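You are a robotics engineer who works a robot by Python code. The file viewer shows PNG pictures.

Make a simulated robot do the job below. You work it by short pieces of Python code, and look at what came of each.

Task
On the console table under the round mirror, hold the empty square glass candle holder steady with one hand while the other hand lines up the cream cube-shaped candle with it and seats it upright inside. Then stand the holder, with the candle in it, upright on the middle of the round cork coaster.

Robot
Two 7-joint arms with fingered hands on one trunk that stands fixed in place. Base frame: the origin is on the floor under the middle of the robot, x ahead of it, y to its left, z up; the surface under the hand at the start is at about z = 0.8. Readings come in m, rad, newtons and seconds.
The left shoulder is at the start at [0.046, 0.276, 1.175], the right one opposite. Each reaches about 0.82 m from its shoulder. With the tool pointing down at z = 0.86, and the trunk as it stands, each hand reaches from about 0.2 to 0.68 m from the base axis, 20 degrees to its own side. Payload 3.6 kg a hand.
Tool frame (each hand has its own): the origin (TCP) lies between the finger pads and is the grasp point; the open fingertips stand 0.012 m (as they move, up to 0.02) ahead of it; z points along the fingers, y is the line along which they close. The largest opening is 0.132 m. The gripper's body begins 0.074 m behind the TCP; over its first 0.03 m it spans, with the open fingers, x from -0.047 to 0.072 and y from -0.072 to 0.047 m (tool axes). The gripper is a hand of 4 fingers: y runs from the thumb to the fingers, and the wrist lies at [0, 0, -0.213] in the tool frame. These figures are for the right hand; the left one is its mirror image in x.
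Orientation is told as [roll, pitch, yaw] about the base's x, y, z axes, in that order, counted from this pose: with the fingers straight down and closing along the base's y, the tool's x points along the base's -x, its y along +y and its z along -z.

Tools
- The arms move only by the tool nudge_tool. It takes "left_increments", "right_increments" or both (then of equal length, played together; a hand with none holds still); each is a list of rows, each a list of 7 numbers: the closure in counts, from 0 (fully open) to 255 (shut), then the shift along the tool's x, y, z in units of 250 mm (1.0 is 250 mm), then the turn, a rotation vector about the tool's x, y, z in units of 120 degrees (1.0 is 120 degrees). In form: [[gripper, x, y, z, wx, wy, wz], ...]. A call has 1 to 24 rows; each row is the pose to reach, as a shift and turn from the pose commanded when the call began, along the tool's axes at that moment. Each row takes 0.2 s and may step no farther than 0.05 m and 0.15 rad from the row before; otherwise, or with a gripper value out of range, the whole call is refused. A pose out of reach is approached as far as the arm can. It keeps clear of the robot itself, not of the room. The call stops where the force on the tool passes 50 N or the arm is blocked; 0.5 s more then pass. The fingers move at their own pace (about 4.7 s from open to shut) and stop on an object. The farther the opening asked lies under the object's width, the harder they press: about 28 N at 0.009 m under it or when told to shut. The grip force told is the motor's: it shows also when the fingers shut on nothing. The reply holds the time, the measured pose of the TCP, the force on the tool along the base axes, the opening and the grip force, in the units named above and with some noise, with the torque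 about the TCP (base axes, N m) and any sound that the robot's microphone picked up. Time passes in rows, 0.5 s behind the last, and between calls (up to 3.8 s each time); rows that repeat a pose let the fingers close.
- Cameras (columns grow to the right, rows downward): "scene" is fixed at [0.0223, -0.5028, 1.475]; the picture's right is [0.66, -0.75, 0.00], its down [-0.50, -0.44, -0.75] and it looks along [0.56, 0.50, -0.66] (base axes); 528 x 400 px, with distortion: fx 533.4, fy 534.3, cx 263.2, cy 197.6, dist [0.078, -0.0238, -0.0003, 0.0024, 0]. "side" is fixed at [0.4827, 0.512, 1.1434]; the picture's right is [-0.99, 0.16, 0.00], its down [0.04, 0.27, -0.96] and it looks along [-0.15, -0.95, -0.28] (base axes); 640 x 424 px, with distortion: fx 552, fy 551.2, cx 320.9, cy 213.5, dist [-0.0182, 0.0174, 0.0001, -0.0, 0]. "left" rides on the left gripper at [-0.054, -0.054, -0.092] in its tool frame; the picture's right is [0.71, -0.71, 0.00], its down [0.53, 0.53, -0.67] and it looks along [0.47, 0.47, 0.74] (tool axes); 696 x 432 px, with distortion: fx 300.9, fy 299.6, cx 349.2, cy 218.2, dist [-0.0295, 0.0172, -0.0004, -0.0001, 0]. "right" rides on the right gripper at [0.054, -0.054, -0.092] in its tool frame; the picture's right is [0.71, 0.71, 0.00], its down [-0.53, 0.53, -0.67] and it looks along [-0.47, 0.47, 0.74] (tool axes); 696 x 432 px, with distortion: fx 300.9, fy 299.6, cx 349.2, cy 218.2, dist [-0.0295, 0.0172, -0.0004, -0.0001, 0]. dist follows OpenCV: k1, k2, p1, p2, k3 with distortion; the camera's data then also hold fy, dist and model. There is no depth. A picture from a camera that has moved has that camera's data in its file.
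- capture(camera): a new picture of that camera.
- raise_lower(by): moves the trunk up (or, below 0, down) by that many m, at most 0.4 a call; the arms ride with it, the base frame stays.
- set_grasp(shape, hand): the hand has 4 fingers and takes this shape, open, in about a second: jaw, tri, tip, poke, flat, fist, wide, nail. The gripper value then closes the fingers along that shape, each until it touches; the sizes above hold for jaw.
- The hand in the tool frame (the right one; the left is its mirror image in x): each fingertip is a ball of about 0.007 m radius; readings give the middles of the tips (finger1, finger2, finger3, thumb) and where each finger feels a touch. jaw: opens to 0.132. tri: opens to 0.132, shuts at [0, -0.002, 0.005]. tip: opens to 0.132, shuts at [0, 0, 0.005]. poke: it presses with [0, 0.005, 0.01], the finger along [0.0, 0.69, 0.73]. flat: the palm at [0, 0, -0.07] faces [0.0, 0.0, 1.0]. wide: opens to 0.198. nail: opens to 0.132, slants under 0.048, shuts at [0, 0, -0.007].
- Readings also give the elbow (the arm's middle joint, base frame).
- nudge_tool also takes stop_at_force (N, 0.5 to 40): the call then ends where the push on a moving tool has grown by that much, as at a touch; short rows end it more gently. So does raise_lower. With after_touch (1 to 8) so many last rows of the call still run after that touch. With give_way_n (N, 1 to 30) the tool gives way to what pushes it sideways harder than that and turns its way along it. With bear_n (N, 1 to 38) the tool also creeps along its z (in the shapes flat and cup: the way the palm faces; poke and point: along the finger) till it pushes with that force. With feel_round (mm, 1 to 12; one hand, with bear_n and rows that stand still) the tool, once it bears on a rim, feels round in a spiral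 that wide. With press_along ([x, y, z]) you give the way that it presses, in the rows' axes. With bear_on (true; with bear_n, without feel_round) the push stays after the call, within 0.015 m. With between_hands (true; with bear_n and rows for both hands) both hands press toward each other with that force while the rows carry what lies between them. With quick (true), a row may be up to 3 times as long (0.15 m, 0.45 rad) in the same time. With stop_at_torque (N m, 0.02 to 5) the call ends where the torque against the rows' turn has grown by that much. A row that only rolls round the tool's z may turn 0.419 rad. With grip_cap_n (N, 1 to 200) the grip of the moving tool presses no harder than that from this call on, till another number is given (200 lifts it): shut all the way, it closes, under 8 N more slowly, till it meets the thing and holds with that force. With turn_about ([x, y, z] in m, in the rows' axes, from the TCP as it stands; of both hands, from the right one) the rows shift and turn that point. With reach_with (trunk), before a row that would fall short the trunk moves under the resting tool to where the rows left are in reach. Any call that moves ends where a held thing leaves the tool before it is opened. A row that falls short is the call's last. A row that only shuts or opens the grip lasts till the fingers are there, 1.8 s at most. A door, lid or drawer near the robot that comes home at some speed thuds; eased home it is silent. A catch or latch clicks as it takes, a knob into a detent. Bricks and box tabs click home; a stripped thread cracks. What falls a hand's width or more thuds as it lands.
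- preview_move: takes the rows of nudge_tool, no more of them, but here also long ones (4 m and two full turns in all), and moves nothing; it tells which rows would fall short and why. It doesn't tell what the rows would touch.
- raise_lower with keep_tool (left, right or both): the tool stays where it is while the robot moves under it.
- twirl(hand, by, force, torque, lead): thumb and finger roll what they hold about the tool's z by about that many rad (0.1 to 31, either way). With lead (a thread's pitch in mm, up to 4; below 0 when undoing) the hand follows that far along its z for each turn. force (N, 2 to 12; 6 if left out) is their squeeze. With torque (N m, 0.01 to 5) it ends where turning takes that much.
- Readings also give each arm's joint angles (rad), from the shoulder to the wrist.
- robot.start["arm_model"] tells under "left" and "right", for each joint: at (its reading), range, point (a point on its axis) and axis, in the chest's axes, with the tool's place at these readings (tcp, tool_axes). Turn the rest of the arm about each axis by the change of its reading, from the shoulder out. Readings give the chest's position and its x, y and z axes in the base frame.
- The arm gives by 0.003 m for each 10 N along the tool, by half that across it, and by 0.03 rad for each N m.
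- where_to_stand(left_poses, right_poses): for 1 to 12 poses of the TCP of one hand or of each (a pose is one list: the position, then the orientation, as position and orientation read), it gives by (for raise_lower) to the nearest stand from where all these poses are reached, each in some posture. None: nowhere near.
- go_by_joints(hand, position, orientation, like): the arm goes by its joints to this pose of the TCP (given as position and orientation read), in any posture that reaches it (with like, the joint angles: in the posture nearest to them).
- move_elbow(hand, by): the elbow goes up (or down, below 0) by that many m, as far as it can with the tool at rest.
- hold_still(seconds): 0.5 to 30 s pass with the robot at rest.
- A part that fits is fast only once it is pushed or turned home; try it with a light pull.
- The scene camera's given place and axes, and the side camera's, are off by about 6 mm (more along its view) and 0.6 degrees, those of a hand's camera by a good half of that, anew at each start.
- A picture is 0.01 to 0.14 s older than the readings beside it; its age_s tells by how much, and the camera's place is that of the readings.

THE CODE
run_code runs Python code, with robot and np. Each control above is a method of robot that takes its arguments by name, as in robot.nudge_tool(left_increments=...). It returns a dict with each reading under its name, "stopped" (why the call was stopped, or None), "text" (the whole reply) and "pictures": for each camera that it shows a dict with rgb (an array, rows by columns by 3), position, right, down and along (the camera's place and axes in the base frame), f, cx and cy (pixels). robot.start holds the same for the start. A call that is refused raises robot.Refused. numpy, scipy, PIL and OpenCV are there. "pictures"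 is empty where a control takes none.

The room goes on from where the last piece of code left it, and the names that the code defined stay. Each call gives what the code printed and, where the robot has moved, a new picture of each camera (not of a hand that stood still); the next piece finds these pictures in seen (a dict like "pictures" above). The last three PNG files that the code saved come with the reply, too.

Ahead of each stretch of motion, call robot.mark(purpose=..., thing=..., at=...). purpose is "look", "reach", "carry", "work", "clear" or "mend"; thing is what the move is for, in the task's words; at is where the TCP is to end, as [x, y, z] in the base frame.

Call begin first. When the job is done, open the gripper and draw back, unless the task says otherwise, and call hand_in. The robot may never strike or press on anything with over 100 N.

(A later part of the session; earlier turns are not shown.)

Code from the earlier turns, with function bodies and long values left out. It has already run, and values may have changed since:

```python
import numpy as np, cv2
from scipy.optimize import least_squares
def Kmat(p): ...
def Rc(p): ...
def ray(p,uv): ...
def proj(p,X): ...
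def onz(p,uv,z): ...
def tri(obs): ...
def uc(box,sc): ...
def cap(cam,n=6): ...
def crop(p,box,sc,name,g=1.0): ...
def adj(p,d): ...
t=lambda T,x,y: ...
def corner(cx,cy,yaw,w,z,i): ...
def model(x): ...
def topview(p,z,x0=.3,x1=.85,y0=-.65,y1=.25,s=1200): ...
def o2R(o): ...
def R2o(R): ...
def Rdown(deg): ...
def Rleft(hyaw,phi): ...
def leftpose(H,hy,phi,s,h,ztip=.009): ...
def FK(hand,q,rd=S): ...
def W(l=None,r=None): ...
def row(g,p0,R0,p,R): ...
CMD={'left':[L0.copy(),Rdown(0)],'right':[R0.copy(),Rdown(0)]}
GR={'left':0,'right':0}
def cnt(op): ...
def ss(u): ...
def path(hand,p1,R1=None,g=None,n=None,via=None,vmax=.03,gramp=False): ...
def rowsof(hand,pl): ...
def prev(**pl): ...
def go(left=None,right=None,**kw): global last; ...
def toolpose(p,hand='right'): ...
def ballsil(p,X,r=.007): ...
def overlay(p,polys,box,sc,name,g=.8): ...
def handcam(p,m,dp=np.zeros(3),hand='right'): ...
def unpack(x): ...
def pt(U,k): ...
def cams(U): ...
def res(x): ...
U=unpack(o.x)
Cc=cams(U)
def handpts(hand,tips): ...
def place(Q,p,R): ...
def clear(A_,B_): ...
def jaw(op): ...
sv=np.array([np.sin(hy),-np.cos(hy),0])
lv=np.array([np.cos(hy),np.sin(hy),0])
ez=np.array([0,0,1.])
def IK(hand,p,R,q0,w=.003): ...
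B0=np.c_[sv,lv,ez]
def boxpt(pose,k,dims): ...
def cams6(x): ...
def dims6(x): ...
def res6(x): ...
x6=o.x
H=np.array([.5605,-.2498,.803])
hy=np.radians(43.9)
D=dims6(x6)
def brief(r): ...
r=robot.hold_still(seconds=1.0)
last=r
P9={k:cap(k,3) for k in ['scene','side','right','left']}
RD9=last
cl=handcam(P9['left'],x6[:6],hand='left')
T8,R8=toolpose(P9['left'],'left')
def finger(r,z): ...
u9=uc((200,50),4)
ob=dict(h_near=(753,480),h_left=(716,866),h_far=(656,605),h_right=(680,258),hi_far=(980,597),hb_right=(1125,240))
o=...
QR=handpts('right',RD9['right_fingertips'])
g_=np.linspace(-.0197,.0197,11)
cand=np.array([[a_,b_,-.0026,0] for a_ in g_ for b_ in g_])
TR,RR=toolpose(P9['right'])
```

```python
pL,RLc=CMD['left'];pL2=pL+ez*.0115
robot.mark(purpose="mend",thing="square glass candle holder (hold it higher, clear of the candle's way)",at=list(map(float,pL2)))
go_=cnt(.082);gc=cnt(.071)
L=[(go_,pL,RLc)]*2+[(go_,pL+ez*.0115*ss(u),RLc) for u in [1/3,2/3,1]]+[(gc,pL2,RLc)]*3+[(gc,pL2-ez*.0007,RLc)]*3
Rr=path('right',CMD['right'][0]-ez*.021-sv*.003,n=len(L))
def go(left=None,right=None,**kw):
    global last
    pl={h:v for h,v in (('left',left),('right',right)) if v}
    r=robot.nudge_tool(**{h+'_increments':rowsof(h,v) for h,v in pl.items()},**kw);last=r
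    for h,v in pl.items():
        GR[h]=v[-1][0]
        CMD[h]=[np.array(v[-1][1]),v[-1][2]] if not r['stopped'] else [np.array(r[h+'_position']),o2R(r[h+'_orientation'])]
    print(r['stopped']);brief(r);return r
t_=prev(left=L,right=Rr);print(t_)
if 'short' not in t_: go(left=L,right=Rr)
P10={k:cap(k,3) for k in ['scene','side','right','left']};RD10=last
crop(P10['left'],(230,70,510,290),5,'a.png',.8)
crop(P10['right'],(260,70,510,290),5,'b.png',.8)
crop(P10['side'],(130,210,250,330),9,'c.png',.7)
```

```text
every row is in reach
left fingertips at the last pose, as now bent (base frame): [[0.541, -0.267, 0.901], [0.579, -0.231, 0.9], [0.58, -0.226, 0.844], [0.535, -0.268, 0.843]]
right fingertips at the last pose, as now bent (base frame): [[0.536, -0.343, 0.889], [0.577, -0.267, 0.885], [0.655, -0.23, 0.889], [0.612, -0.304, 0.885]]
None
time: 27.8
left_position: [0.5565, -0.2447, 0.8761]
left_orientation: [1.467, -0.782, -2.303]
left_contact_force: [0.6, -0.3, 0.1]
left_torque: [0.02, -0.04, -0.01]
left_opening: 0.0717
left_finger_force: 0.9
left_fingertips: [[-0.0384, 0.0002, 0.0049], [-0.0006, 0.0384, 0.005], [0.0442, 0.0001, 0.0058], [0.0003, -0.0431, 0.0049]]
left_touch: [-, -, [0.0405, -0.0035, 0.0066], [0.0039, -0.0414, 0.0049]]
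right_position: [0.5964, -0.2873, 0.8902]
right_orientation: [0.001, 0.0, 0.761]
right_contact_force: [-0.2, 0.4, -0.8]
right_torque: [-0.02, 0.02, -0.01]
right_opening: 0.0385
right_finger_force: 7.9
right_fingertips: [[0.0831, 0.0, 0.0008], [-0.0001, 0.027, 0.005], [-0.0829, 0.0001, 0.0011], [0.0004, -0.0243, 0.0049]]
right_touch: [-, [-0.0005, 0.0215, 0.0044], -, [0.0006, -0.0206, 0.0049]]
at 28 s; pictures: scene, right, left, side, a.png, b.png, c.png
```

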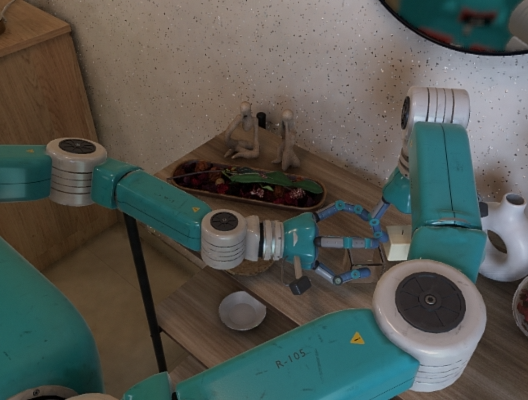

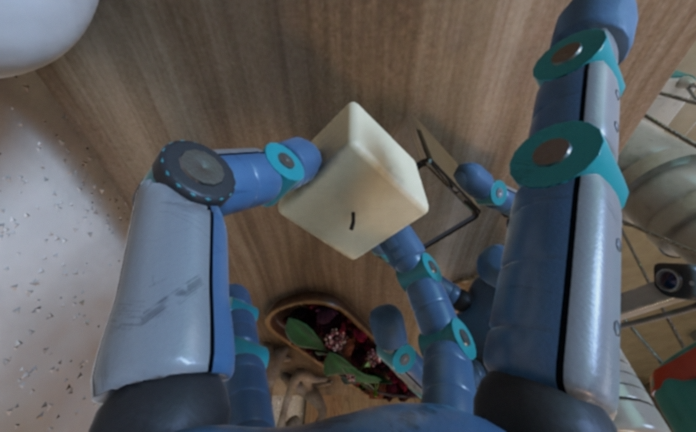

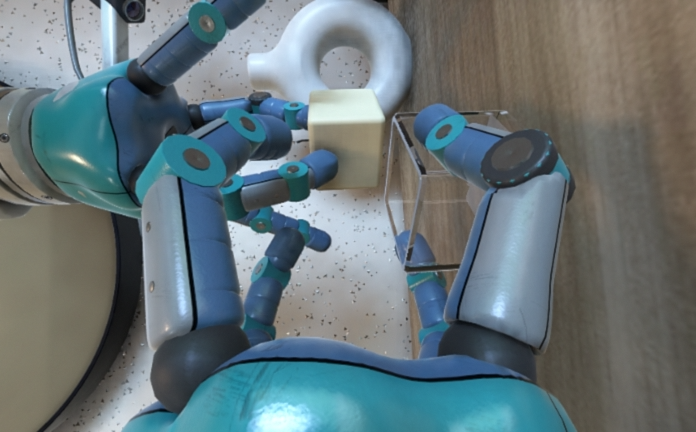

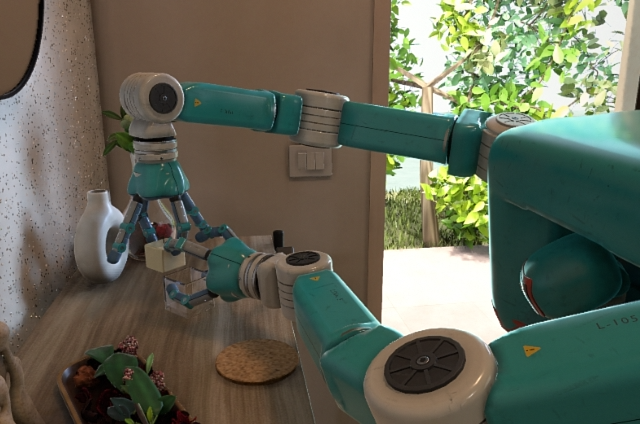

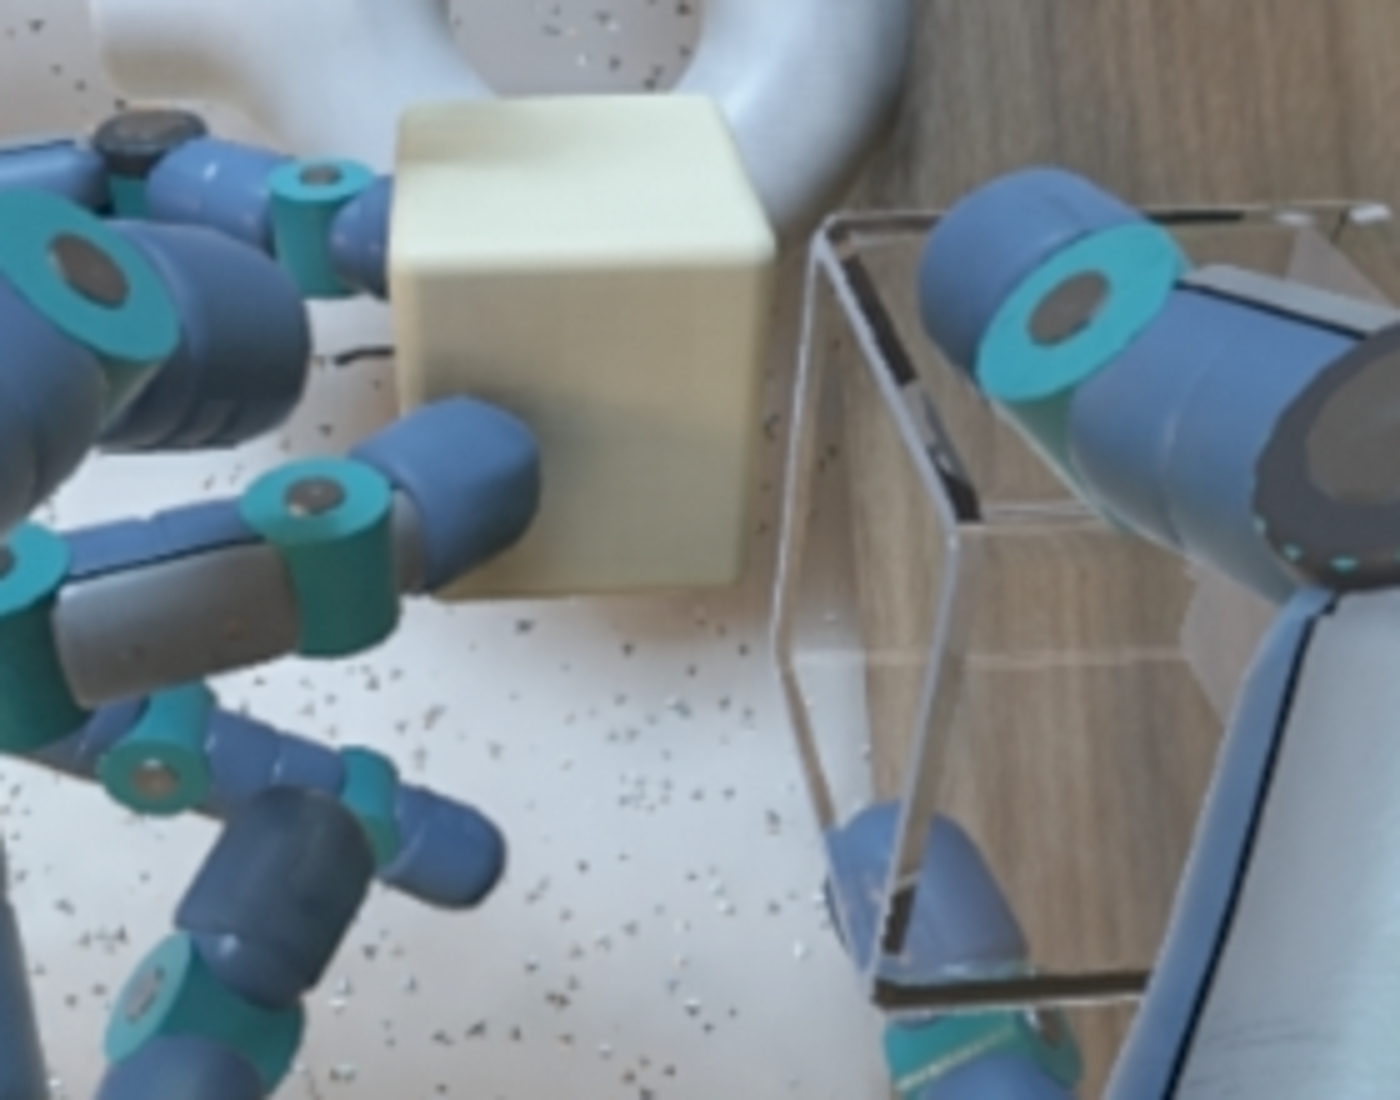

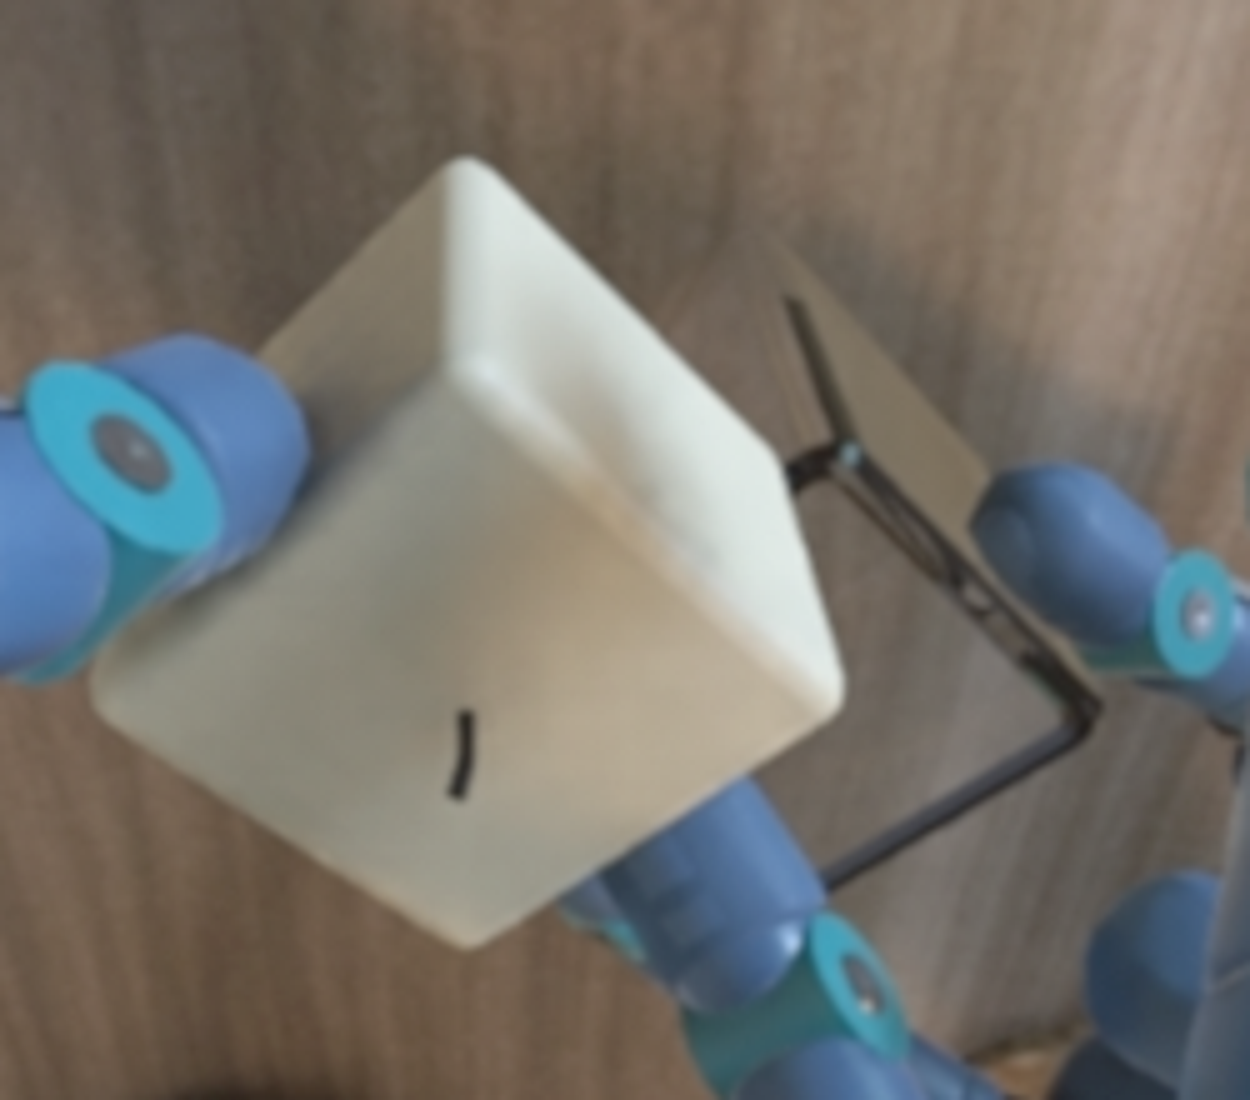

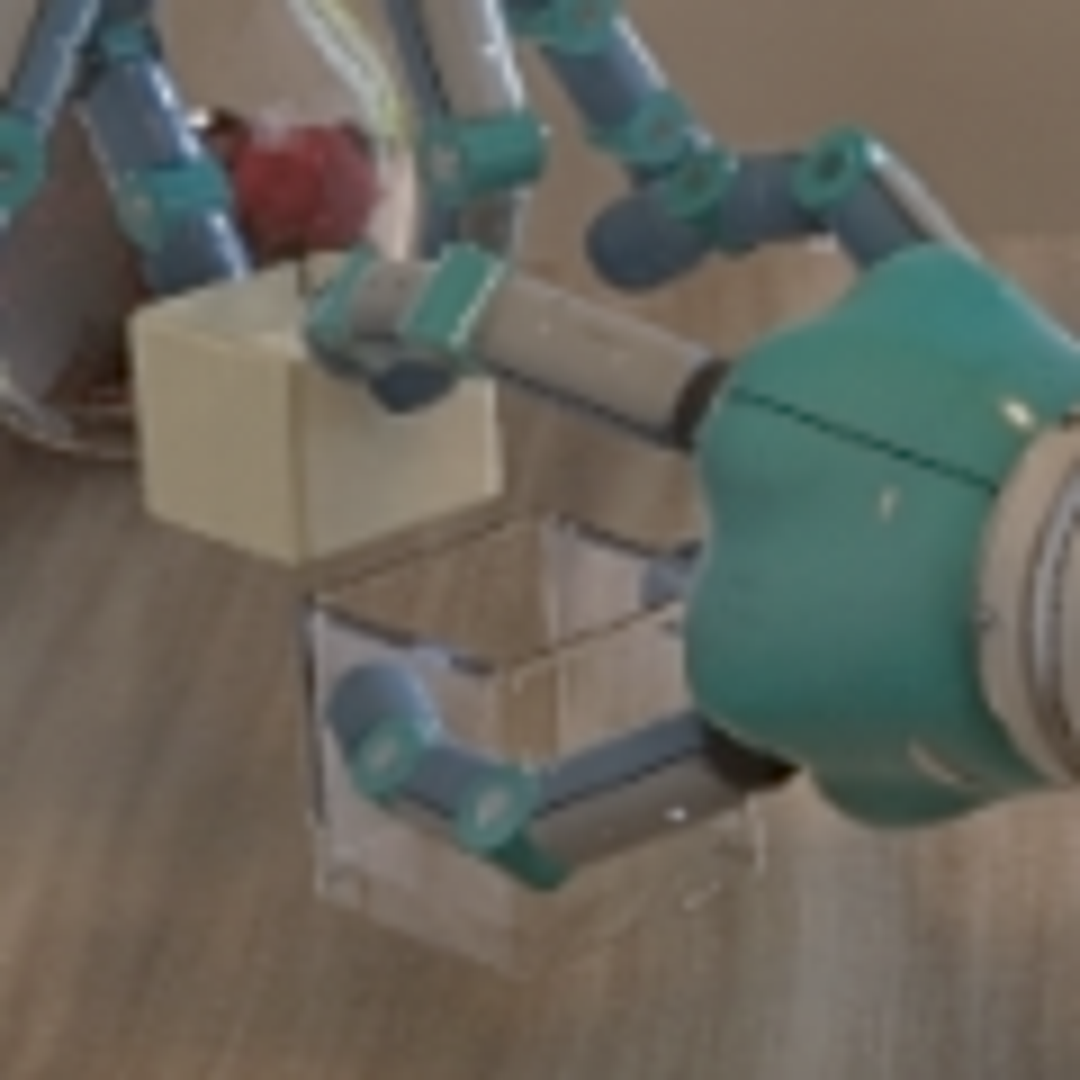

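```python
def relfit(PP,O,c0,h0,flat=True):
    def cm(y): return dict(left=handcam(PP['left'],x6[:6],y[12:15],'left'),right=handcam(PP['right'],U['m'],y[15:18]),side=adj(Cc['side'],np.r_[y[18:21],0,0,0]),scene=adj(Cc['scene'],np.r_[y[18:21],0,0,0]))
    def f(y):
        Cx=cm(y);r=list(y[12:21]/.0015)+list(y[9:11]/(.003 if flat else .1))+list(y[3:5]/.02)
        for v,k,uv,s in O: r+=list((proj(Cx[v],boxpt(y[:6] if k[0]=='c' else y[6:12],k,D))[0]-uv)/s)
        return np.array(r)
    o=least_squares(f,np.r_[c0,0,0,0,h0,0,0,0,np.zeros(9)],x_scale=.001);y=o.x
    print('candle',y[:3],np.degrees(B0.T@y[3:6]),'holder',y[6:9],np.degrees(B0.T@y[9:12]),'rel(s,l,z)',B0.T@(y[:3]-y[6:9]),'rms',np.sqrt(np.mean(o.fun**2)),np.abs(o.fun).max(),y[12:])
    return y,cm(y)
def mk(v,u,s,**d): return [(v,k,u(*uv),s) for k,uv in d.items()]
RC=mk('right',uc((260,70),5),1.2,c_wick=(466,712),c_near=(850,697),c_left=(467,953),c_far=(87,700),cb_right=(465,150),cb_near=(780,457))
O=mk('left',uc((230,70),5),.8,h_near=(960,527),h_left=(880,995),h_far=(778,655),h_right=(820,238),hi_far=(1182,648),hi_right=(1303,228),c_near=(388,275),c_right=(400,103),cb_near=(775,252),cb_right=(712,93),cb_left=(740,588))
O+=RC+mk('right',uc((260,70),5),.8,h_right=(838,455),h_near=(1085,718))
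O+=mk('side',uc((130,210),9),.5,c_far=(128,320),c_left=(294,357),cb_far=(145,513),cb_left=(300,570),cb_near=(503,492),h_far=(311,600),h_right=(551,517),h_left=(496,674),hb_far=(322,897),hb_left=(512,975))
y10,Cx=relfit(P10,O,CMD['right'][0],H+ez*.05)
def wire(cam,pose,top,bot):
    N=['near','left','far','right','near']
    return [proj(cam,[boxpt(pose,t+'_'+n,D) for n in N]) for t in (top,bot)]+[proj(cam,[boxpt(pose,t+'_'+n,D) for t in (top,bot)]) for n in N[:4]]
overlay(Cx['left'],wire(Cx['left'],y10[:6],'c','cb')+wire(Cx['left'],y10[6:12],'h','hi'),(290,70,520,290),5,'a.png')
overlay(Cx['right'],wire(Cx['right'],y10[:6],'c','cb')+wire(Cx['right'],y10[6:12],'h','hi'),(260,70,510,290),5,'b.png')
```

```text
candle [ 0.5942 -0.286   0.8912] [-0.4472  0.089  -0.4867] holder [ 0.5598 -0.2503  0.8528] [-0.066  -0.0518  0.5723] rel(s,l,z) [0.0496 0.0003 0.0384] rms 1.1772600232521615 2.972682891492937 [ 0.0006 -0.0013  0.0004 -0.0007  0.0003 -0.      0.0002  0.001  -0.0004]
at 28 s; pictures: a.png, b.png
```

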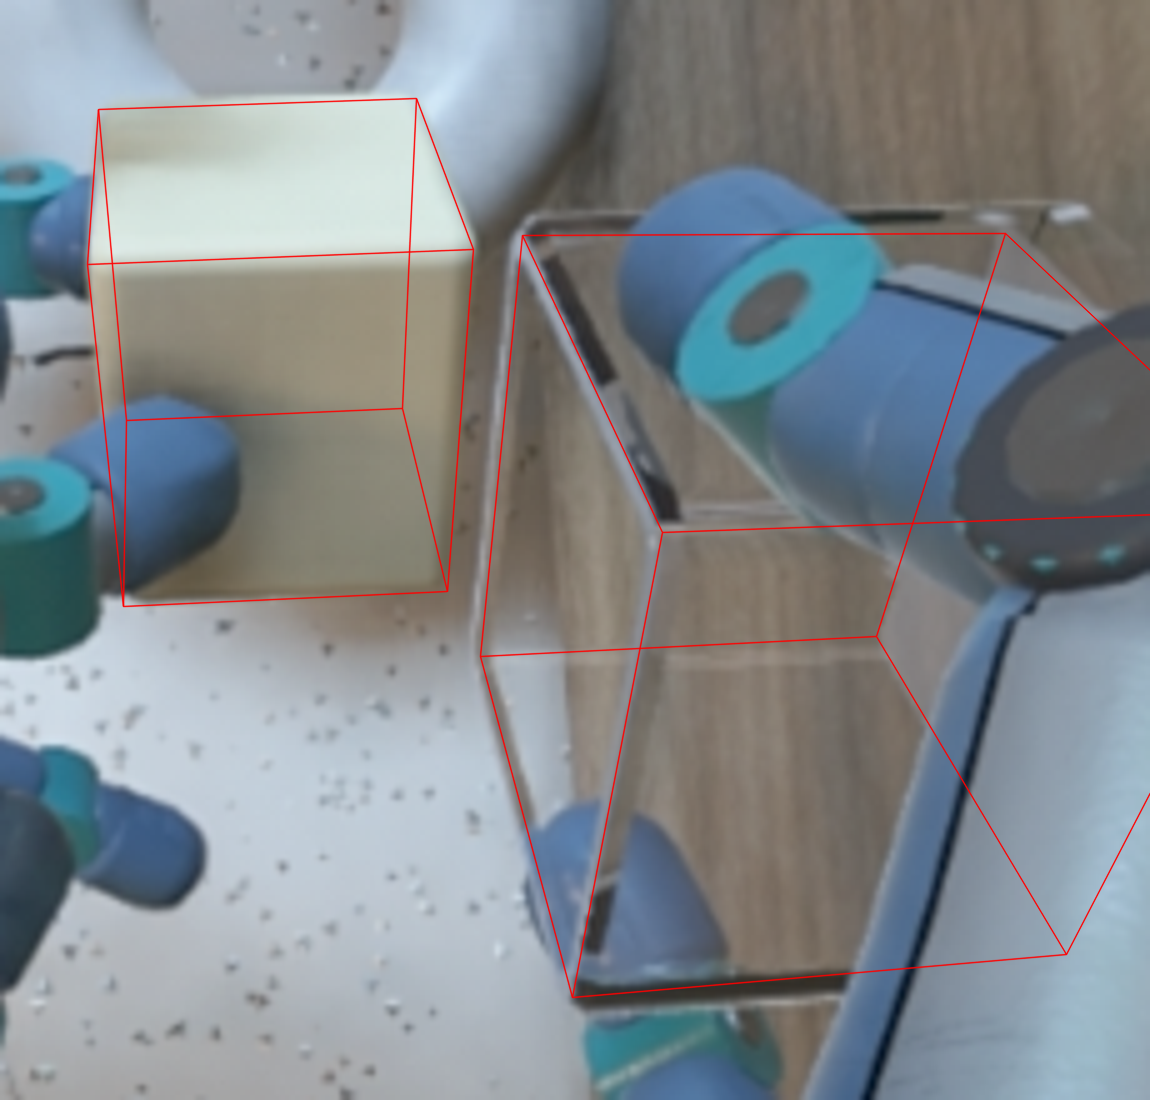

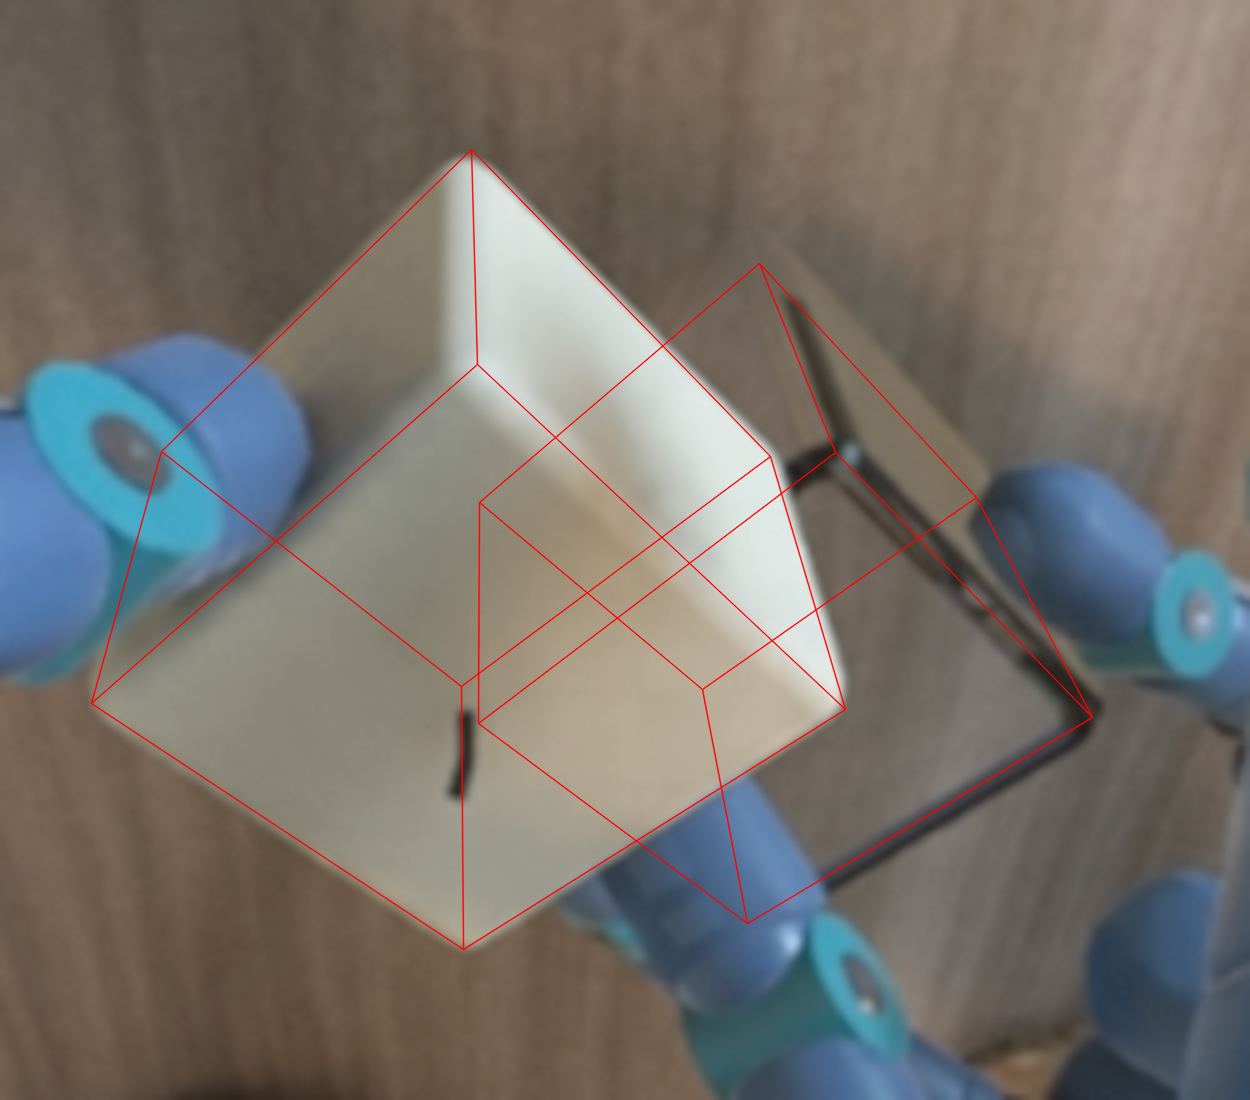

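```python
pT=CMD['right'][0]-sv*.0496-lv*.0003+ez*.0008
robot.mark(purpose="carry",thing="cream cube-shaped candle (line it up with the holder and seat it)",at=list(map(float,pT-ez*.025)))
pl=path('right',pT,Rdown(44.6),n=8)
t_=prev(right=pl+[(255,pT-ez*.012,Rdown(44.6)),(255,pT-ez*.025,Rdown(44.6))]);print(t_)
if 'short' not in t_: go(right=pl,stop_at_force=4)
P11={k:cap(k,3) for k in ['scene','side','right','left']};RD11=last
crop(P11['left'],(240,70,520,290),5,'a.png',.8)
crop(P11['right'],(240,50,470,280),5,'b.png',.8)
crop(P11['side'],(130,210,250,330),9,'c.png',.7)
```

```text
every row is in reach
right fingertips at the last pose, as now bent (base frame): [[0.502, -0.309, 0.865], [0.542, -0.232, 0.861], [0.621, -0.193, 0.865], [0.578, -0.268, 0.861]]
None
time: 30.5
left_position: [0.5566, -0.2447, 0.8761]
left_orientation: [1.467, -0.782, -2.303]
left_contact_force: [0.0, 1.3, -1.3]
left_torque: [0.02, 0.01, -0.04]
left_opening: 0.0712
left_finger_force: 1.4
left_fingertips: [[-0.0384, 0.0002, 0.0049], [-0.0006, 0.0384, 0.005], [0.0444, -0.0001, 0.0046], [0.0003, -0.0431, 0.0049]]
left_touch: [-, -, [0.0413, -0.0026, 0.0056], [0.0033, -0.041, 0.0052]]
right_position: [0.5634, -0.2522, 0.8899]
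right_orientation: [0.002, 0.001, 0.777]
right_contact_force: [-0.6, 0.8, -0.3]
right_torque: [-0.01, 0.0, 0.01]
right_opening: 0.0385
right_finger_force: 8.6
right_fingertips: [[0.0831, 0.0, 0.0008], [-0.0001, 0.027, 0.005], [-0.0829, 0.0001, 0.0011], [0.0004, -0.0243, 0.0049]]
right_touch: [-, [0.0005, 0.0228, 0.0058], -, [0.0004, -0.0196, 0.0046]]
at 30 s; pictures: scene, right, side, a.png, b.png, c.png
```

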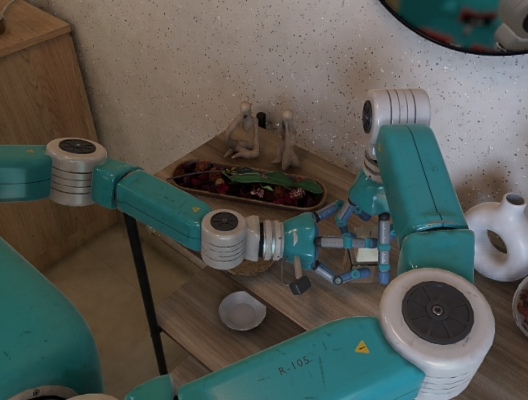

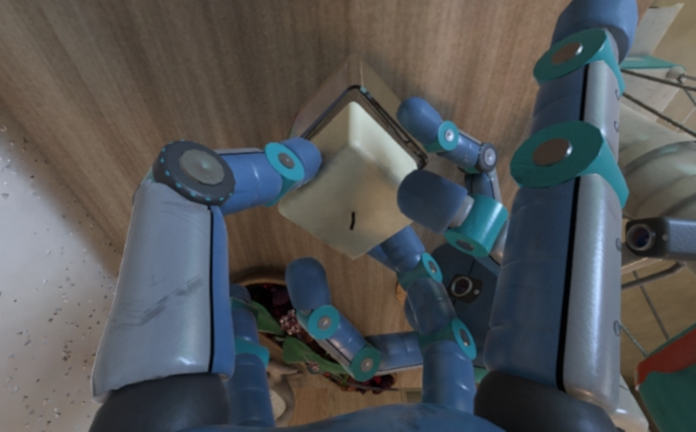

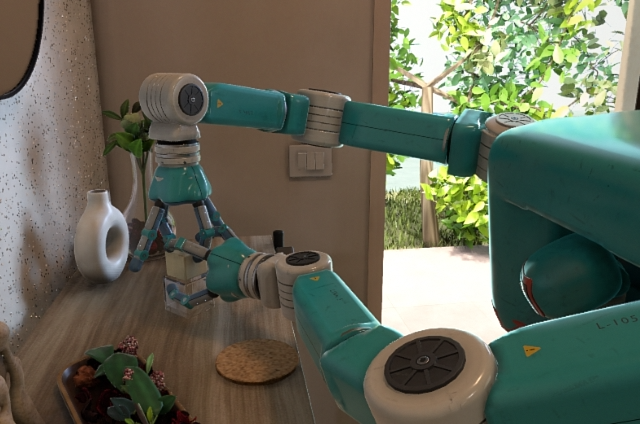

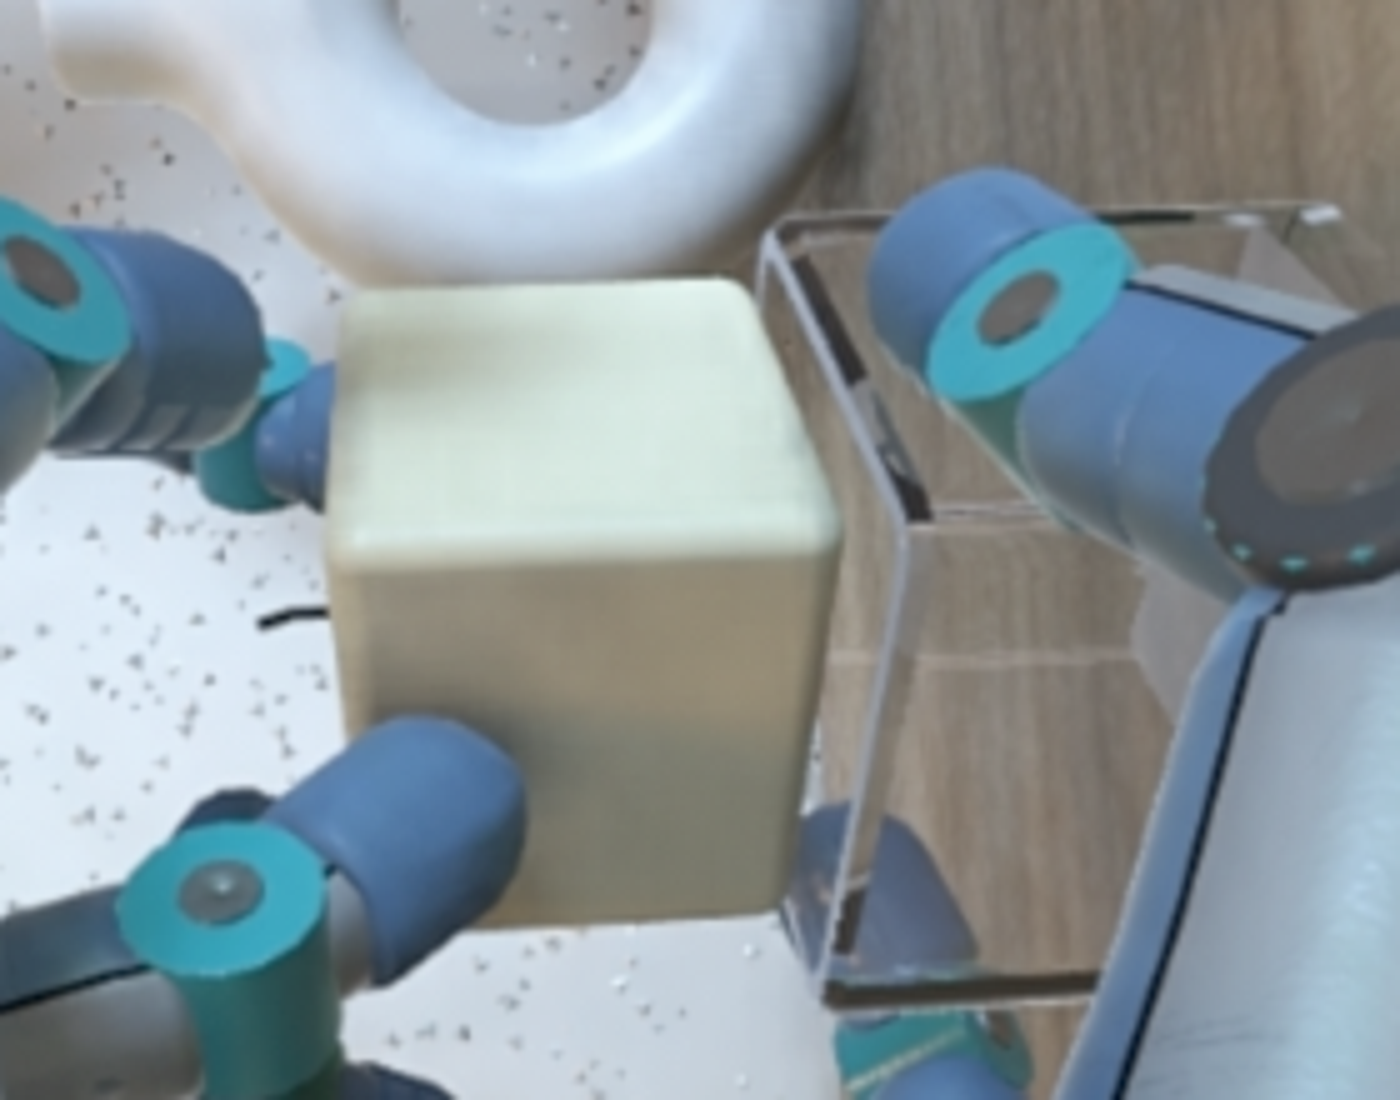

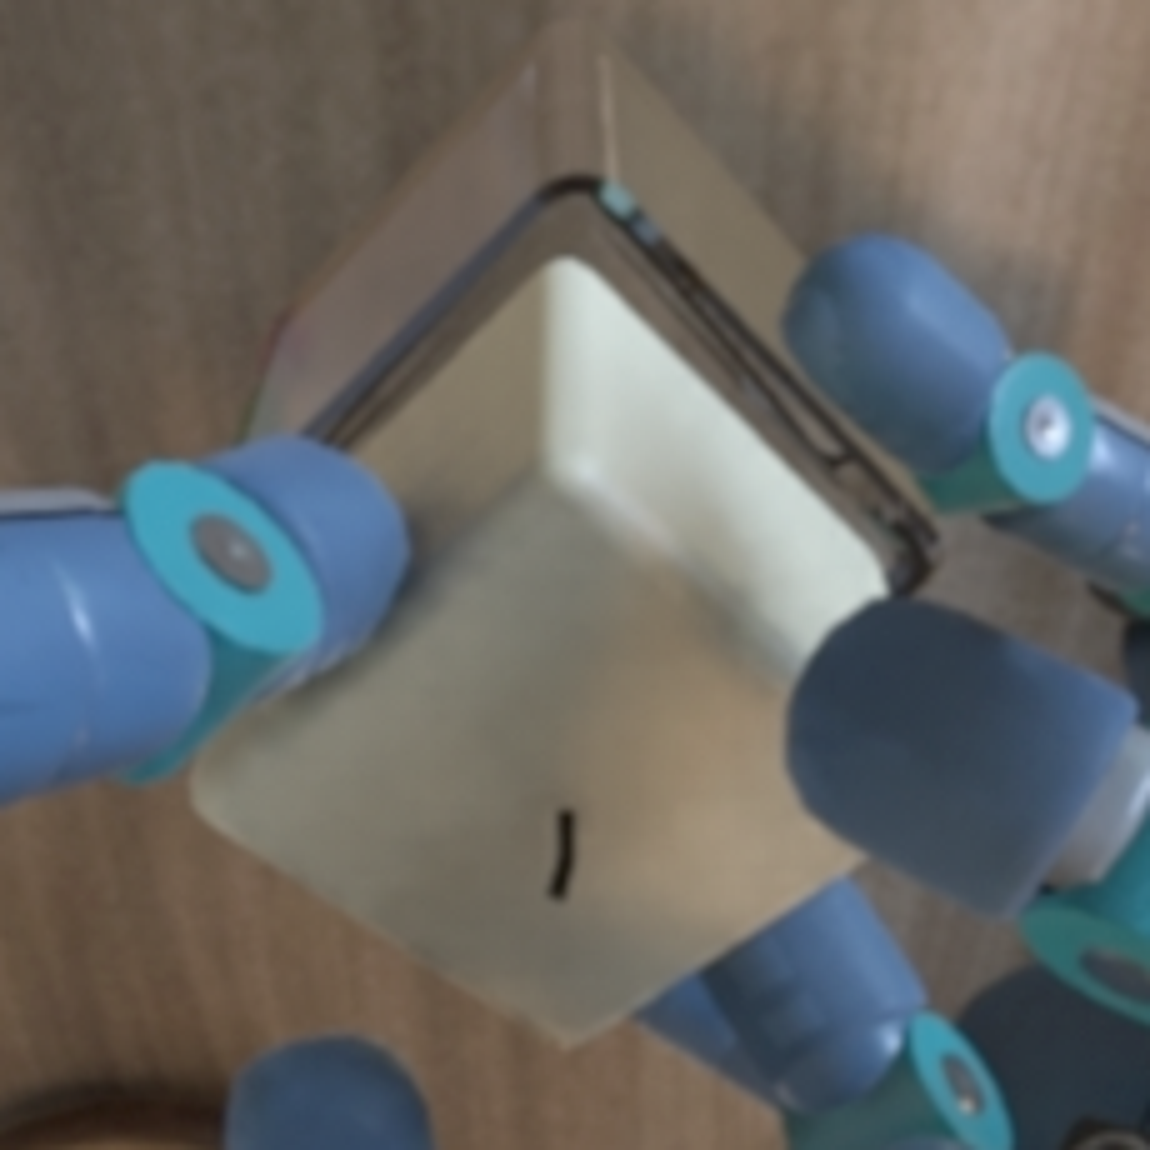

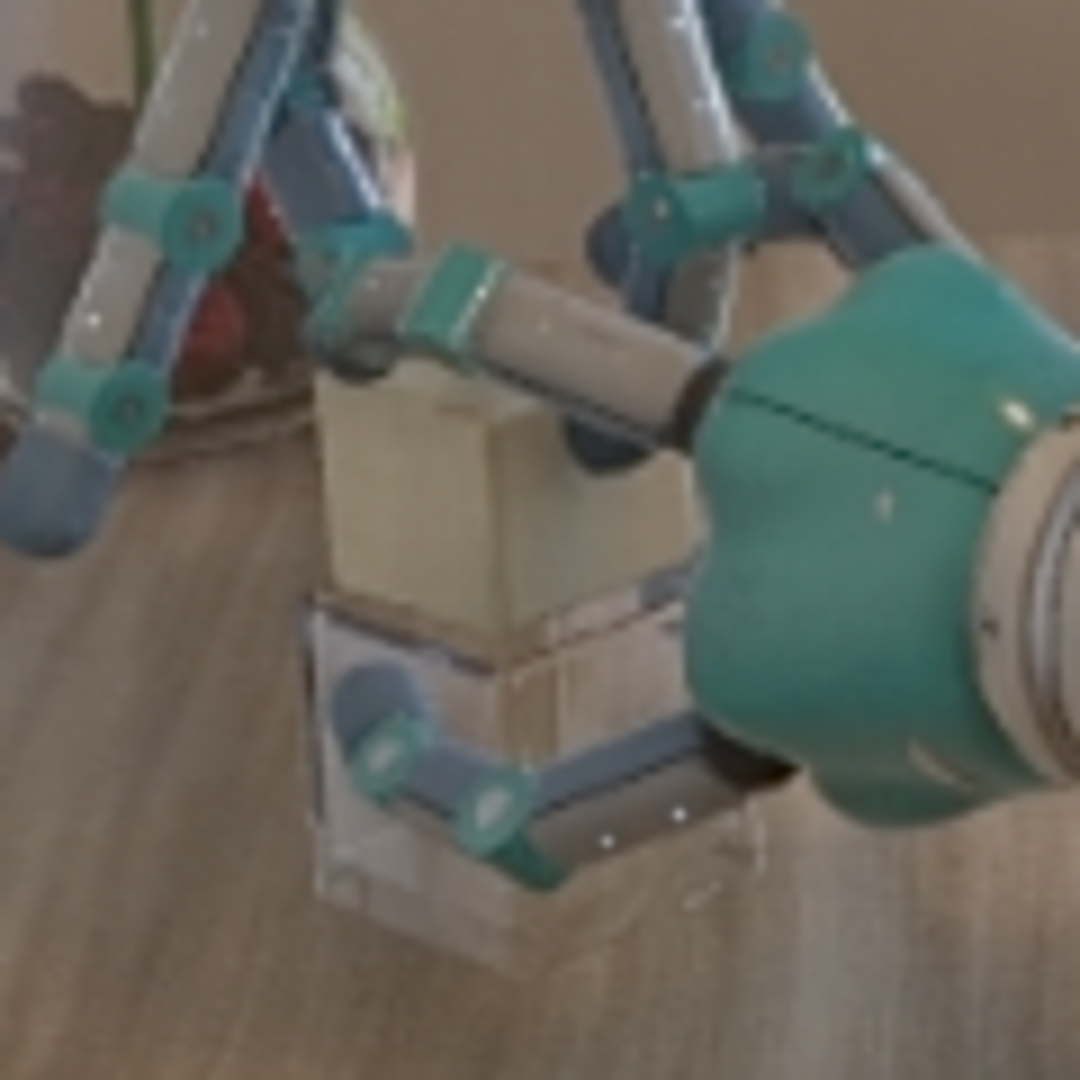

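```python
O=mk('left',uc((230,70),5),.8,h_near=(960,527),h_left=(880,995),h_right=(820,238),hi_far=(1182,648),hi_right=(1303,228))
O+=mk('left',uc((240,70),5),1,c_near=(325,555),c_right=(342,290),cb_near=(842,538),cb_right=(742,277),cb_left=(785,912))
O+=RC+mk('right',uc((240,50),5),.8,h_right=(578,172),h_near=(935,558))
O+=mk('side',uc((130,210),9),.5,c_left=(491,422),cb_far=(334,583),cb_left=(501,643),h_far=(311,600),h_left=(496,674),hb_far=(322,897),hb_left=(512,975))
y11,Cx=relfit(P11,O,CMD['right'][0],H+ez*.05)
rel=B0.T@(y11[:3]-y11[6:9])
if np.abs(rel[:2]).max()<.0016:
    p0=CMD['right'][0];p1=p0-sv*rel[0]-lv*rel[1];dz=rel[2]-.0135-.002
    pl=path('right',p1-ez*dz,via=[p1,p1-ez*dz*.5],n=7)
    L=path('left',CMD['left'][0]-ez*.0005,g=cnt(.068),n=7)
    print(dz);go(left=L,right=pl,stop_at_force=4)
    P12={k:cap(k,3) for k in ['scene','side','right','left']};RD12=last
    crop(P12['left'],(240,70,520,290),5,'a.png',.8)
    crop(P12['side'],(130,210,250,330),9,'c.png',.7)
```

```text
candle [ 0.5607 -0.2523  0.8912] [-0.1222  0.1731  0.4975] holder [ 0.5599 -0.2509  0.8533] [-0.0941  0.0103  0.8078] rel(s,l,z) [ 0.0016 -0.0004  0.0379] rms 1.0082479079790923 2.735909117429145 [ 0.0008 -0.0019  0.0009 -0.0008  0.0009 -0.0011  0.      0.0009  0.0002]
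at 30 s; pictures: none, as the robot has not moved
```

```python
p0=CMD['right'][0];p1=p0-sv*.0014+lv*.0004;dz=.023
pl=path('right',p1-ez*dz,via=[p1,p1-ez*dz*.5],n=7)
L=path('left',CMD['left'][0]-ez*.0005,g=cnt(.068),n=7)
go(left=L,right=pl,stop_at_force=4)
P12={k:cap(k,3) for k in ['scene','side','right','left']};RD12=last
crop(P12['left'],(240,70,520,290),5,'a.png',.8)
crop(P12['side'],(130,210,250,330),9,'c.png',.7)
```

```text
None
time: 32.5
left_position: [0.5548, -0.2438, 0.8766]
left_orientation: [1.467, -0.782, -2.305]
left_contact_force: [-0.3, 0.0, -0.3]
left_torque: [0.02, -0.03, -0.04]
left_opening: 0.0701
left_finger_force: 5.8
left_fingertips: [[-0.037, 0.0006, 0.0046], [0.0002, 0.0373, 0.0052], [0.0432, 0.0002, 0.0064], [0.0003, -0.0431, 0.0049]]
left_touch: [-, -, [0.0412, -0.0027, 0.0065], [0.0028, -0.0407, 0.0054]]
right_position: [0.5607, -0.2512, 0.8674]
right_orientation: [0.002, 0.001, 0.777]
right_contact_force: [0.1, -0.6, -0.7]
right_torque: [0.06, 0.0, 0.04]
right_opening: 0.0385
right_finger_force: 8.1
right_fingertips: [[0.0831, 0.0, 0.0008], [-0.0001, 0.027, 0.005], [-0.0829, 0.0001, 0.0011], [0.0004, -0.0243, 0.0049]]
right_touch: [-, [-0.0002, 0.0224, 0.0046], -, [0.0, -0.0199, 0.005]]
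at 33 s; pictures: scene, right, side, a.png, c.png
```

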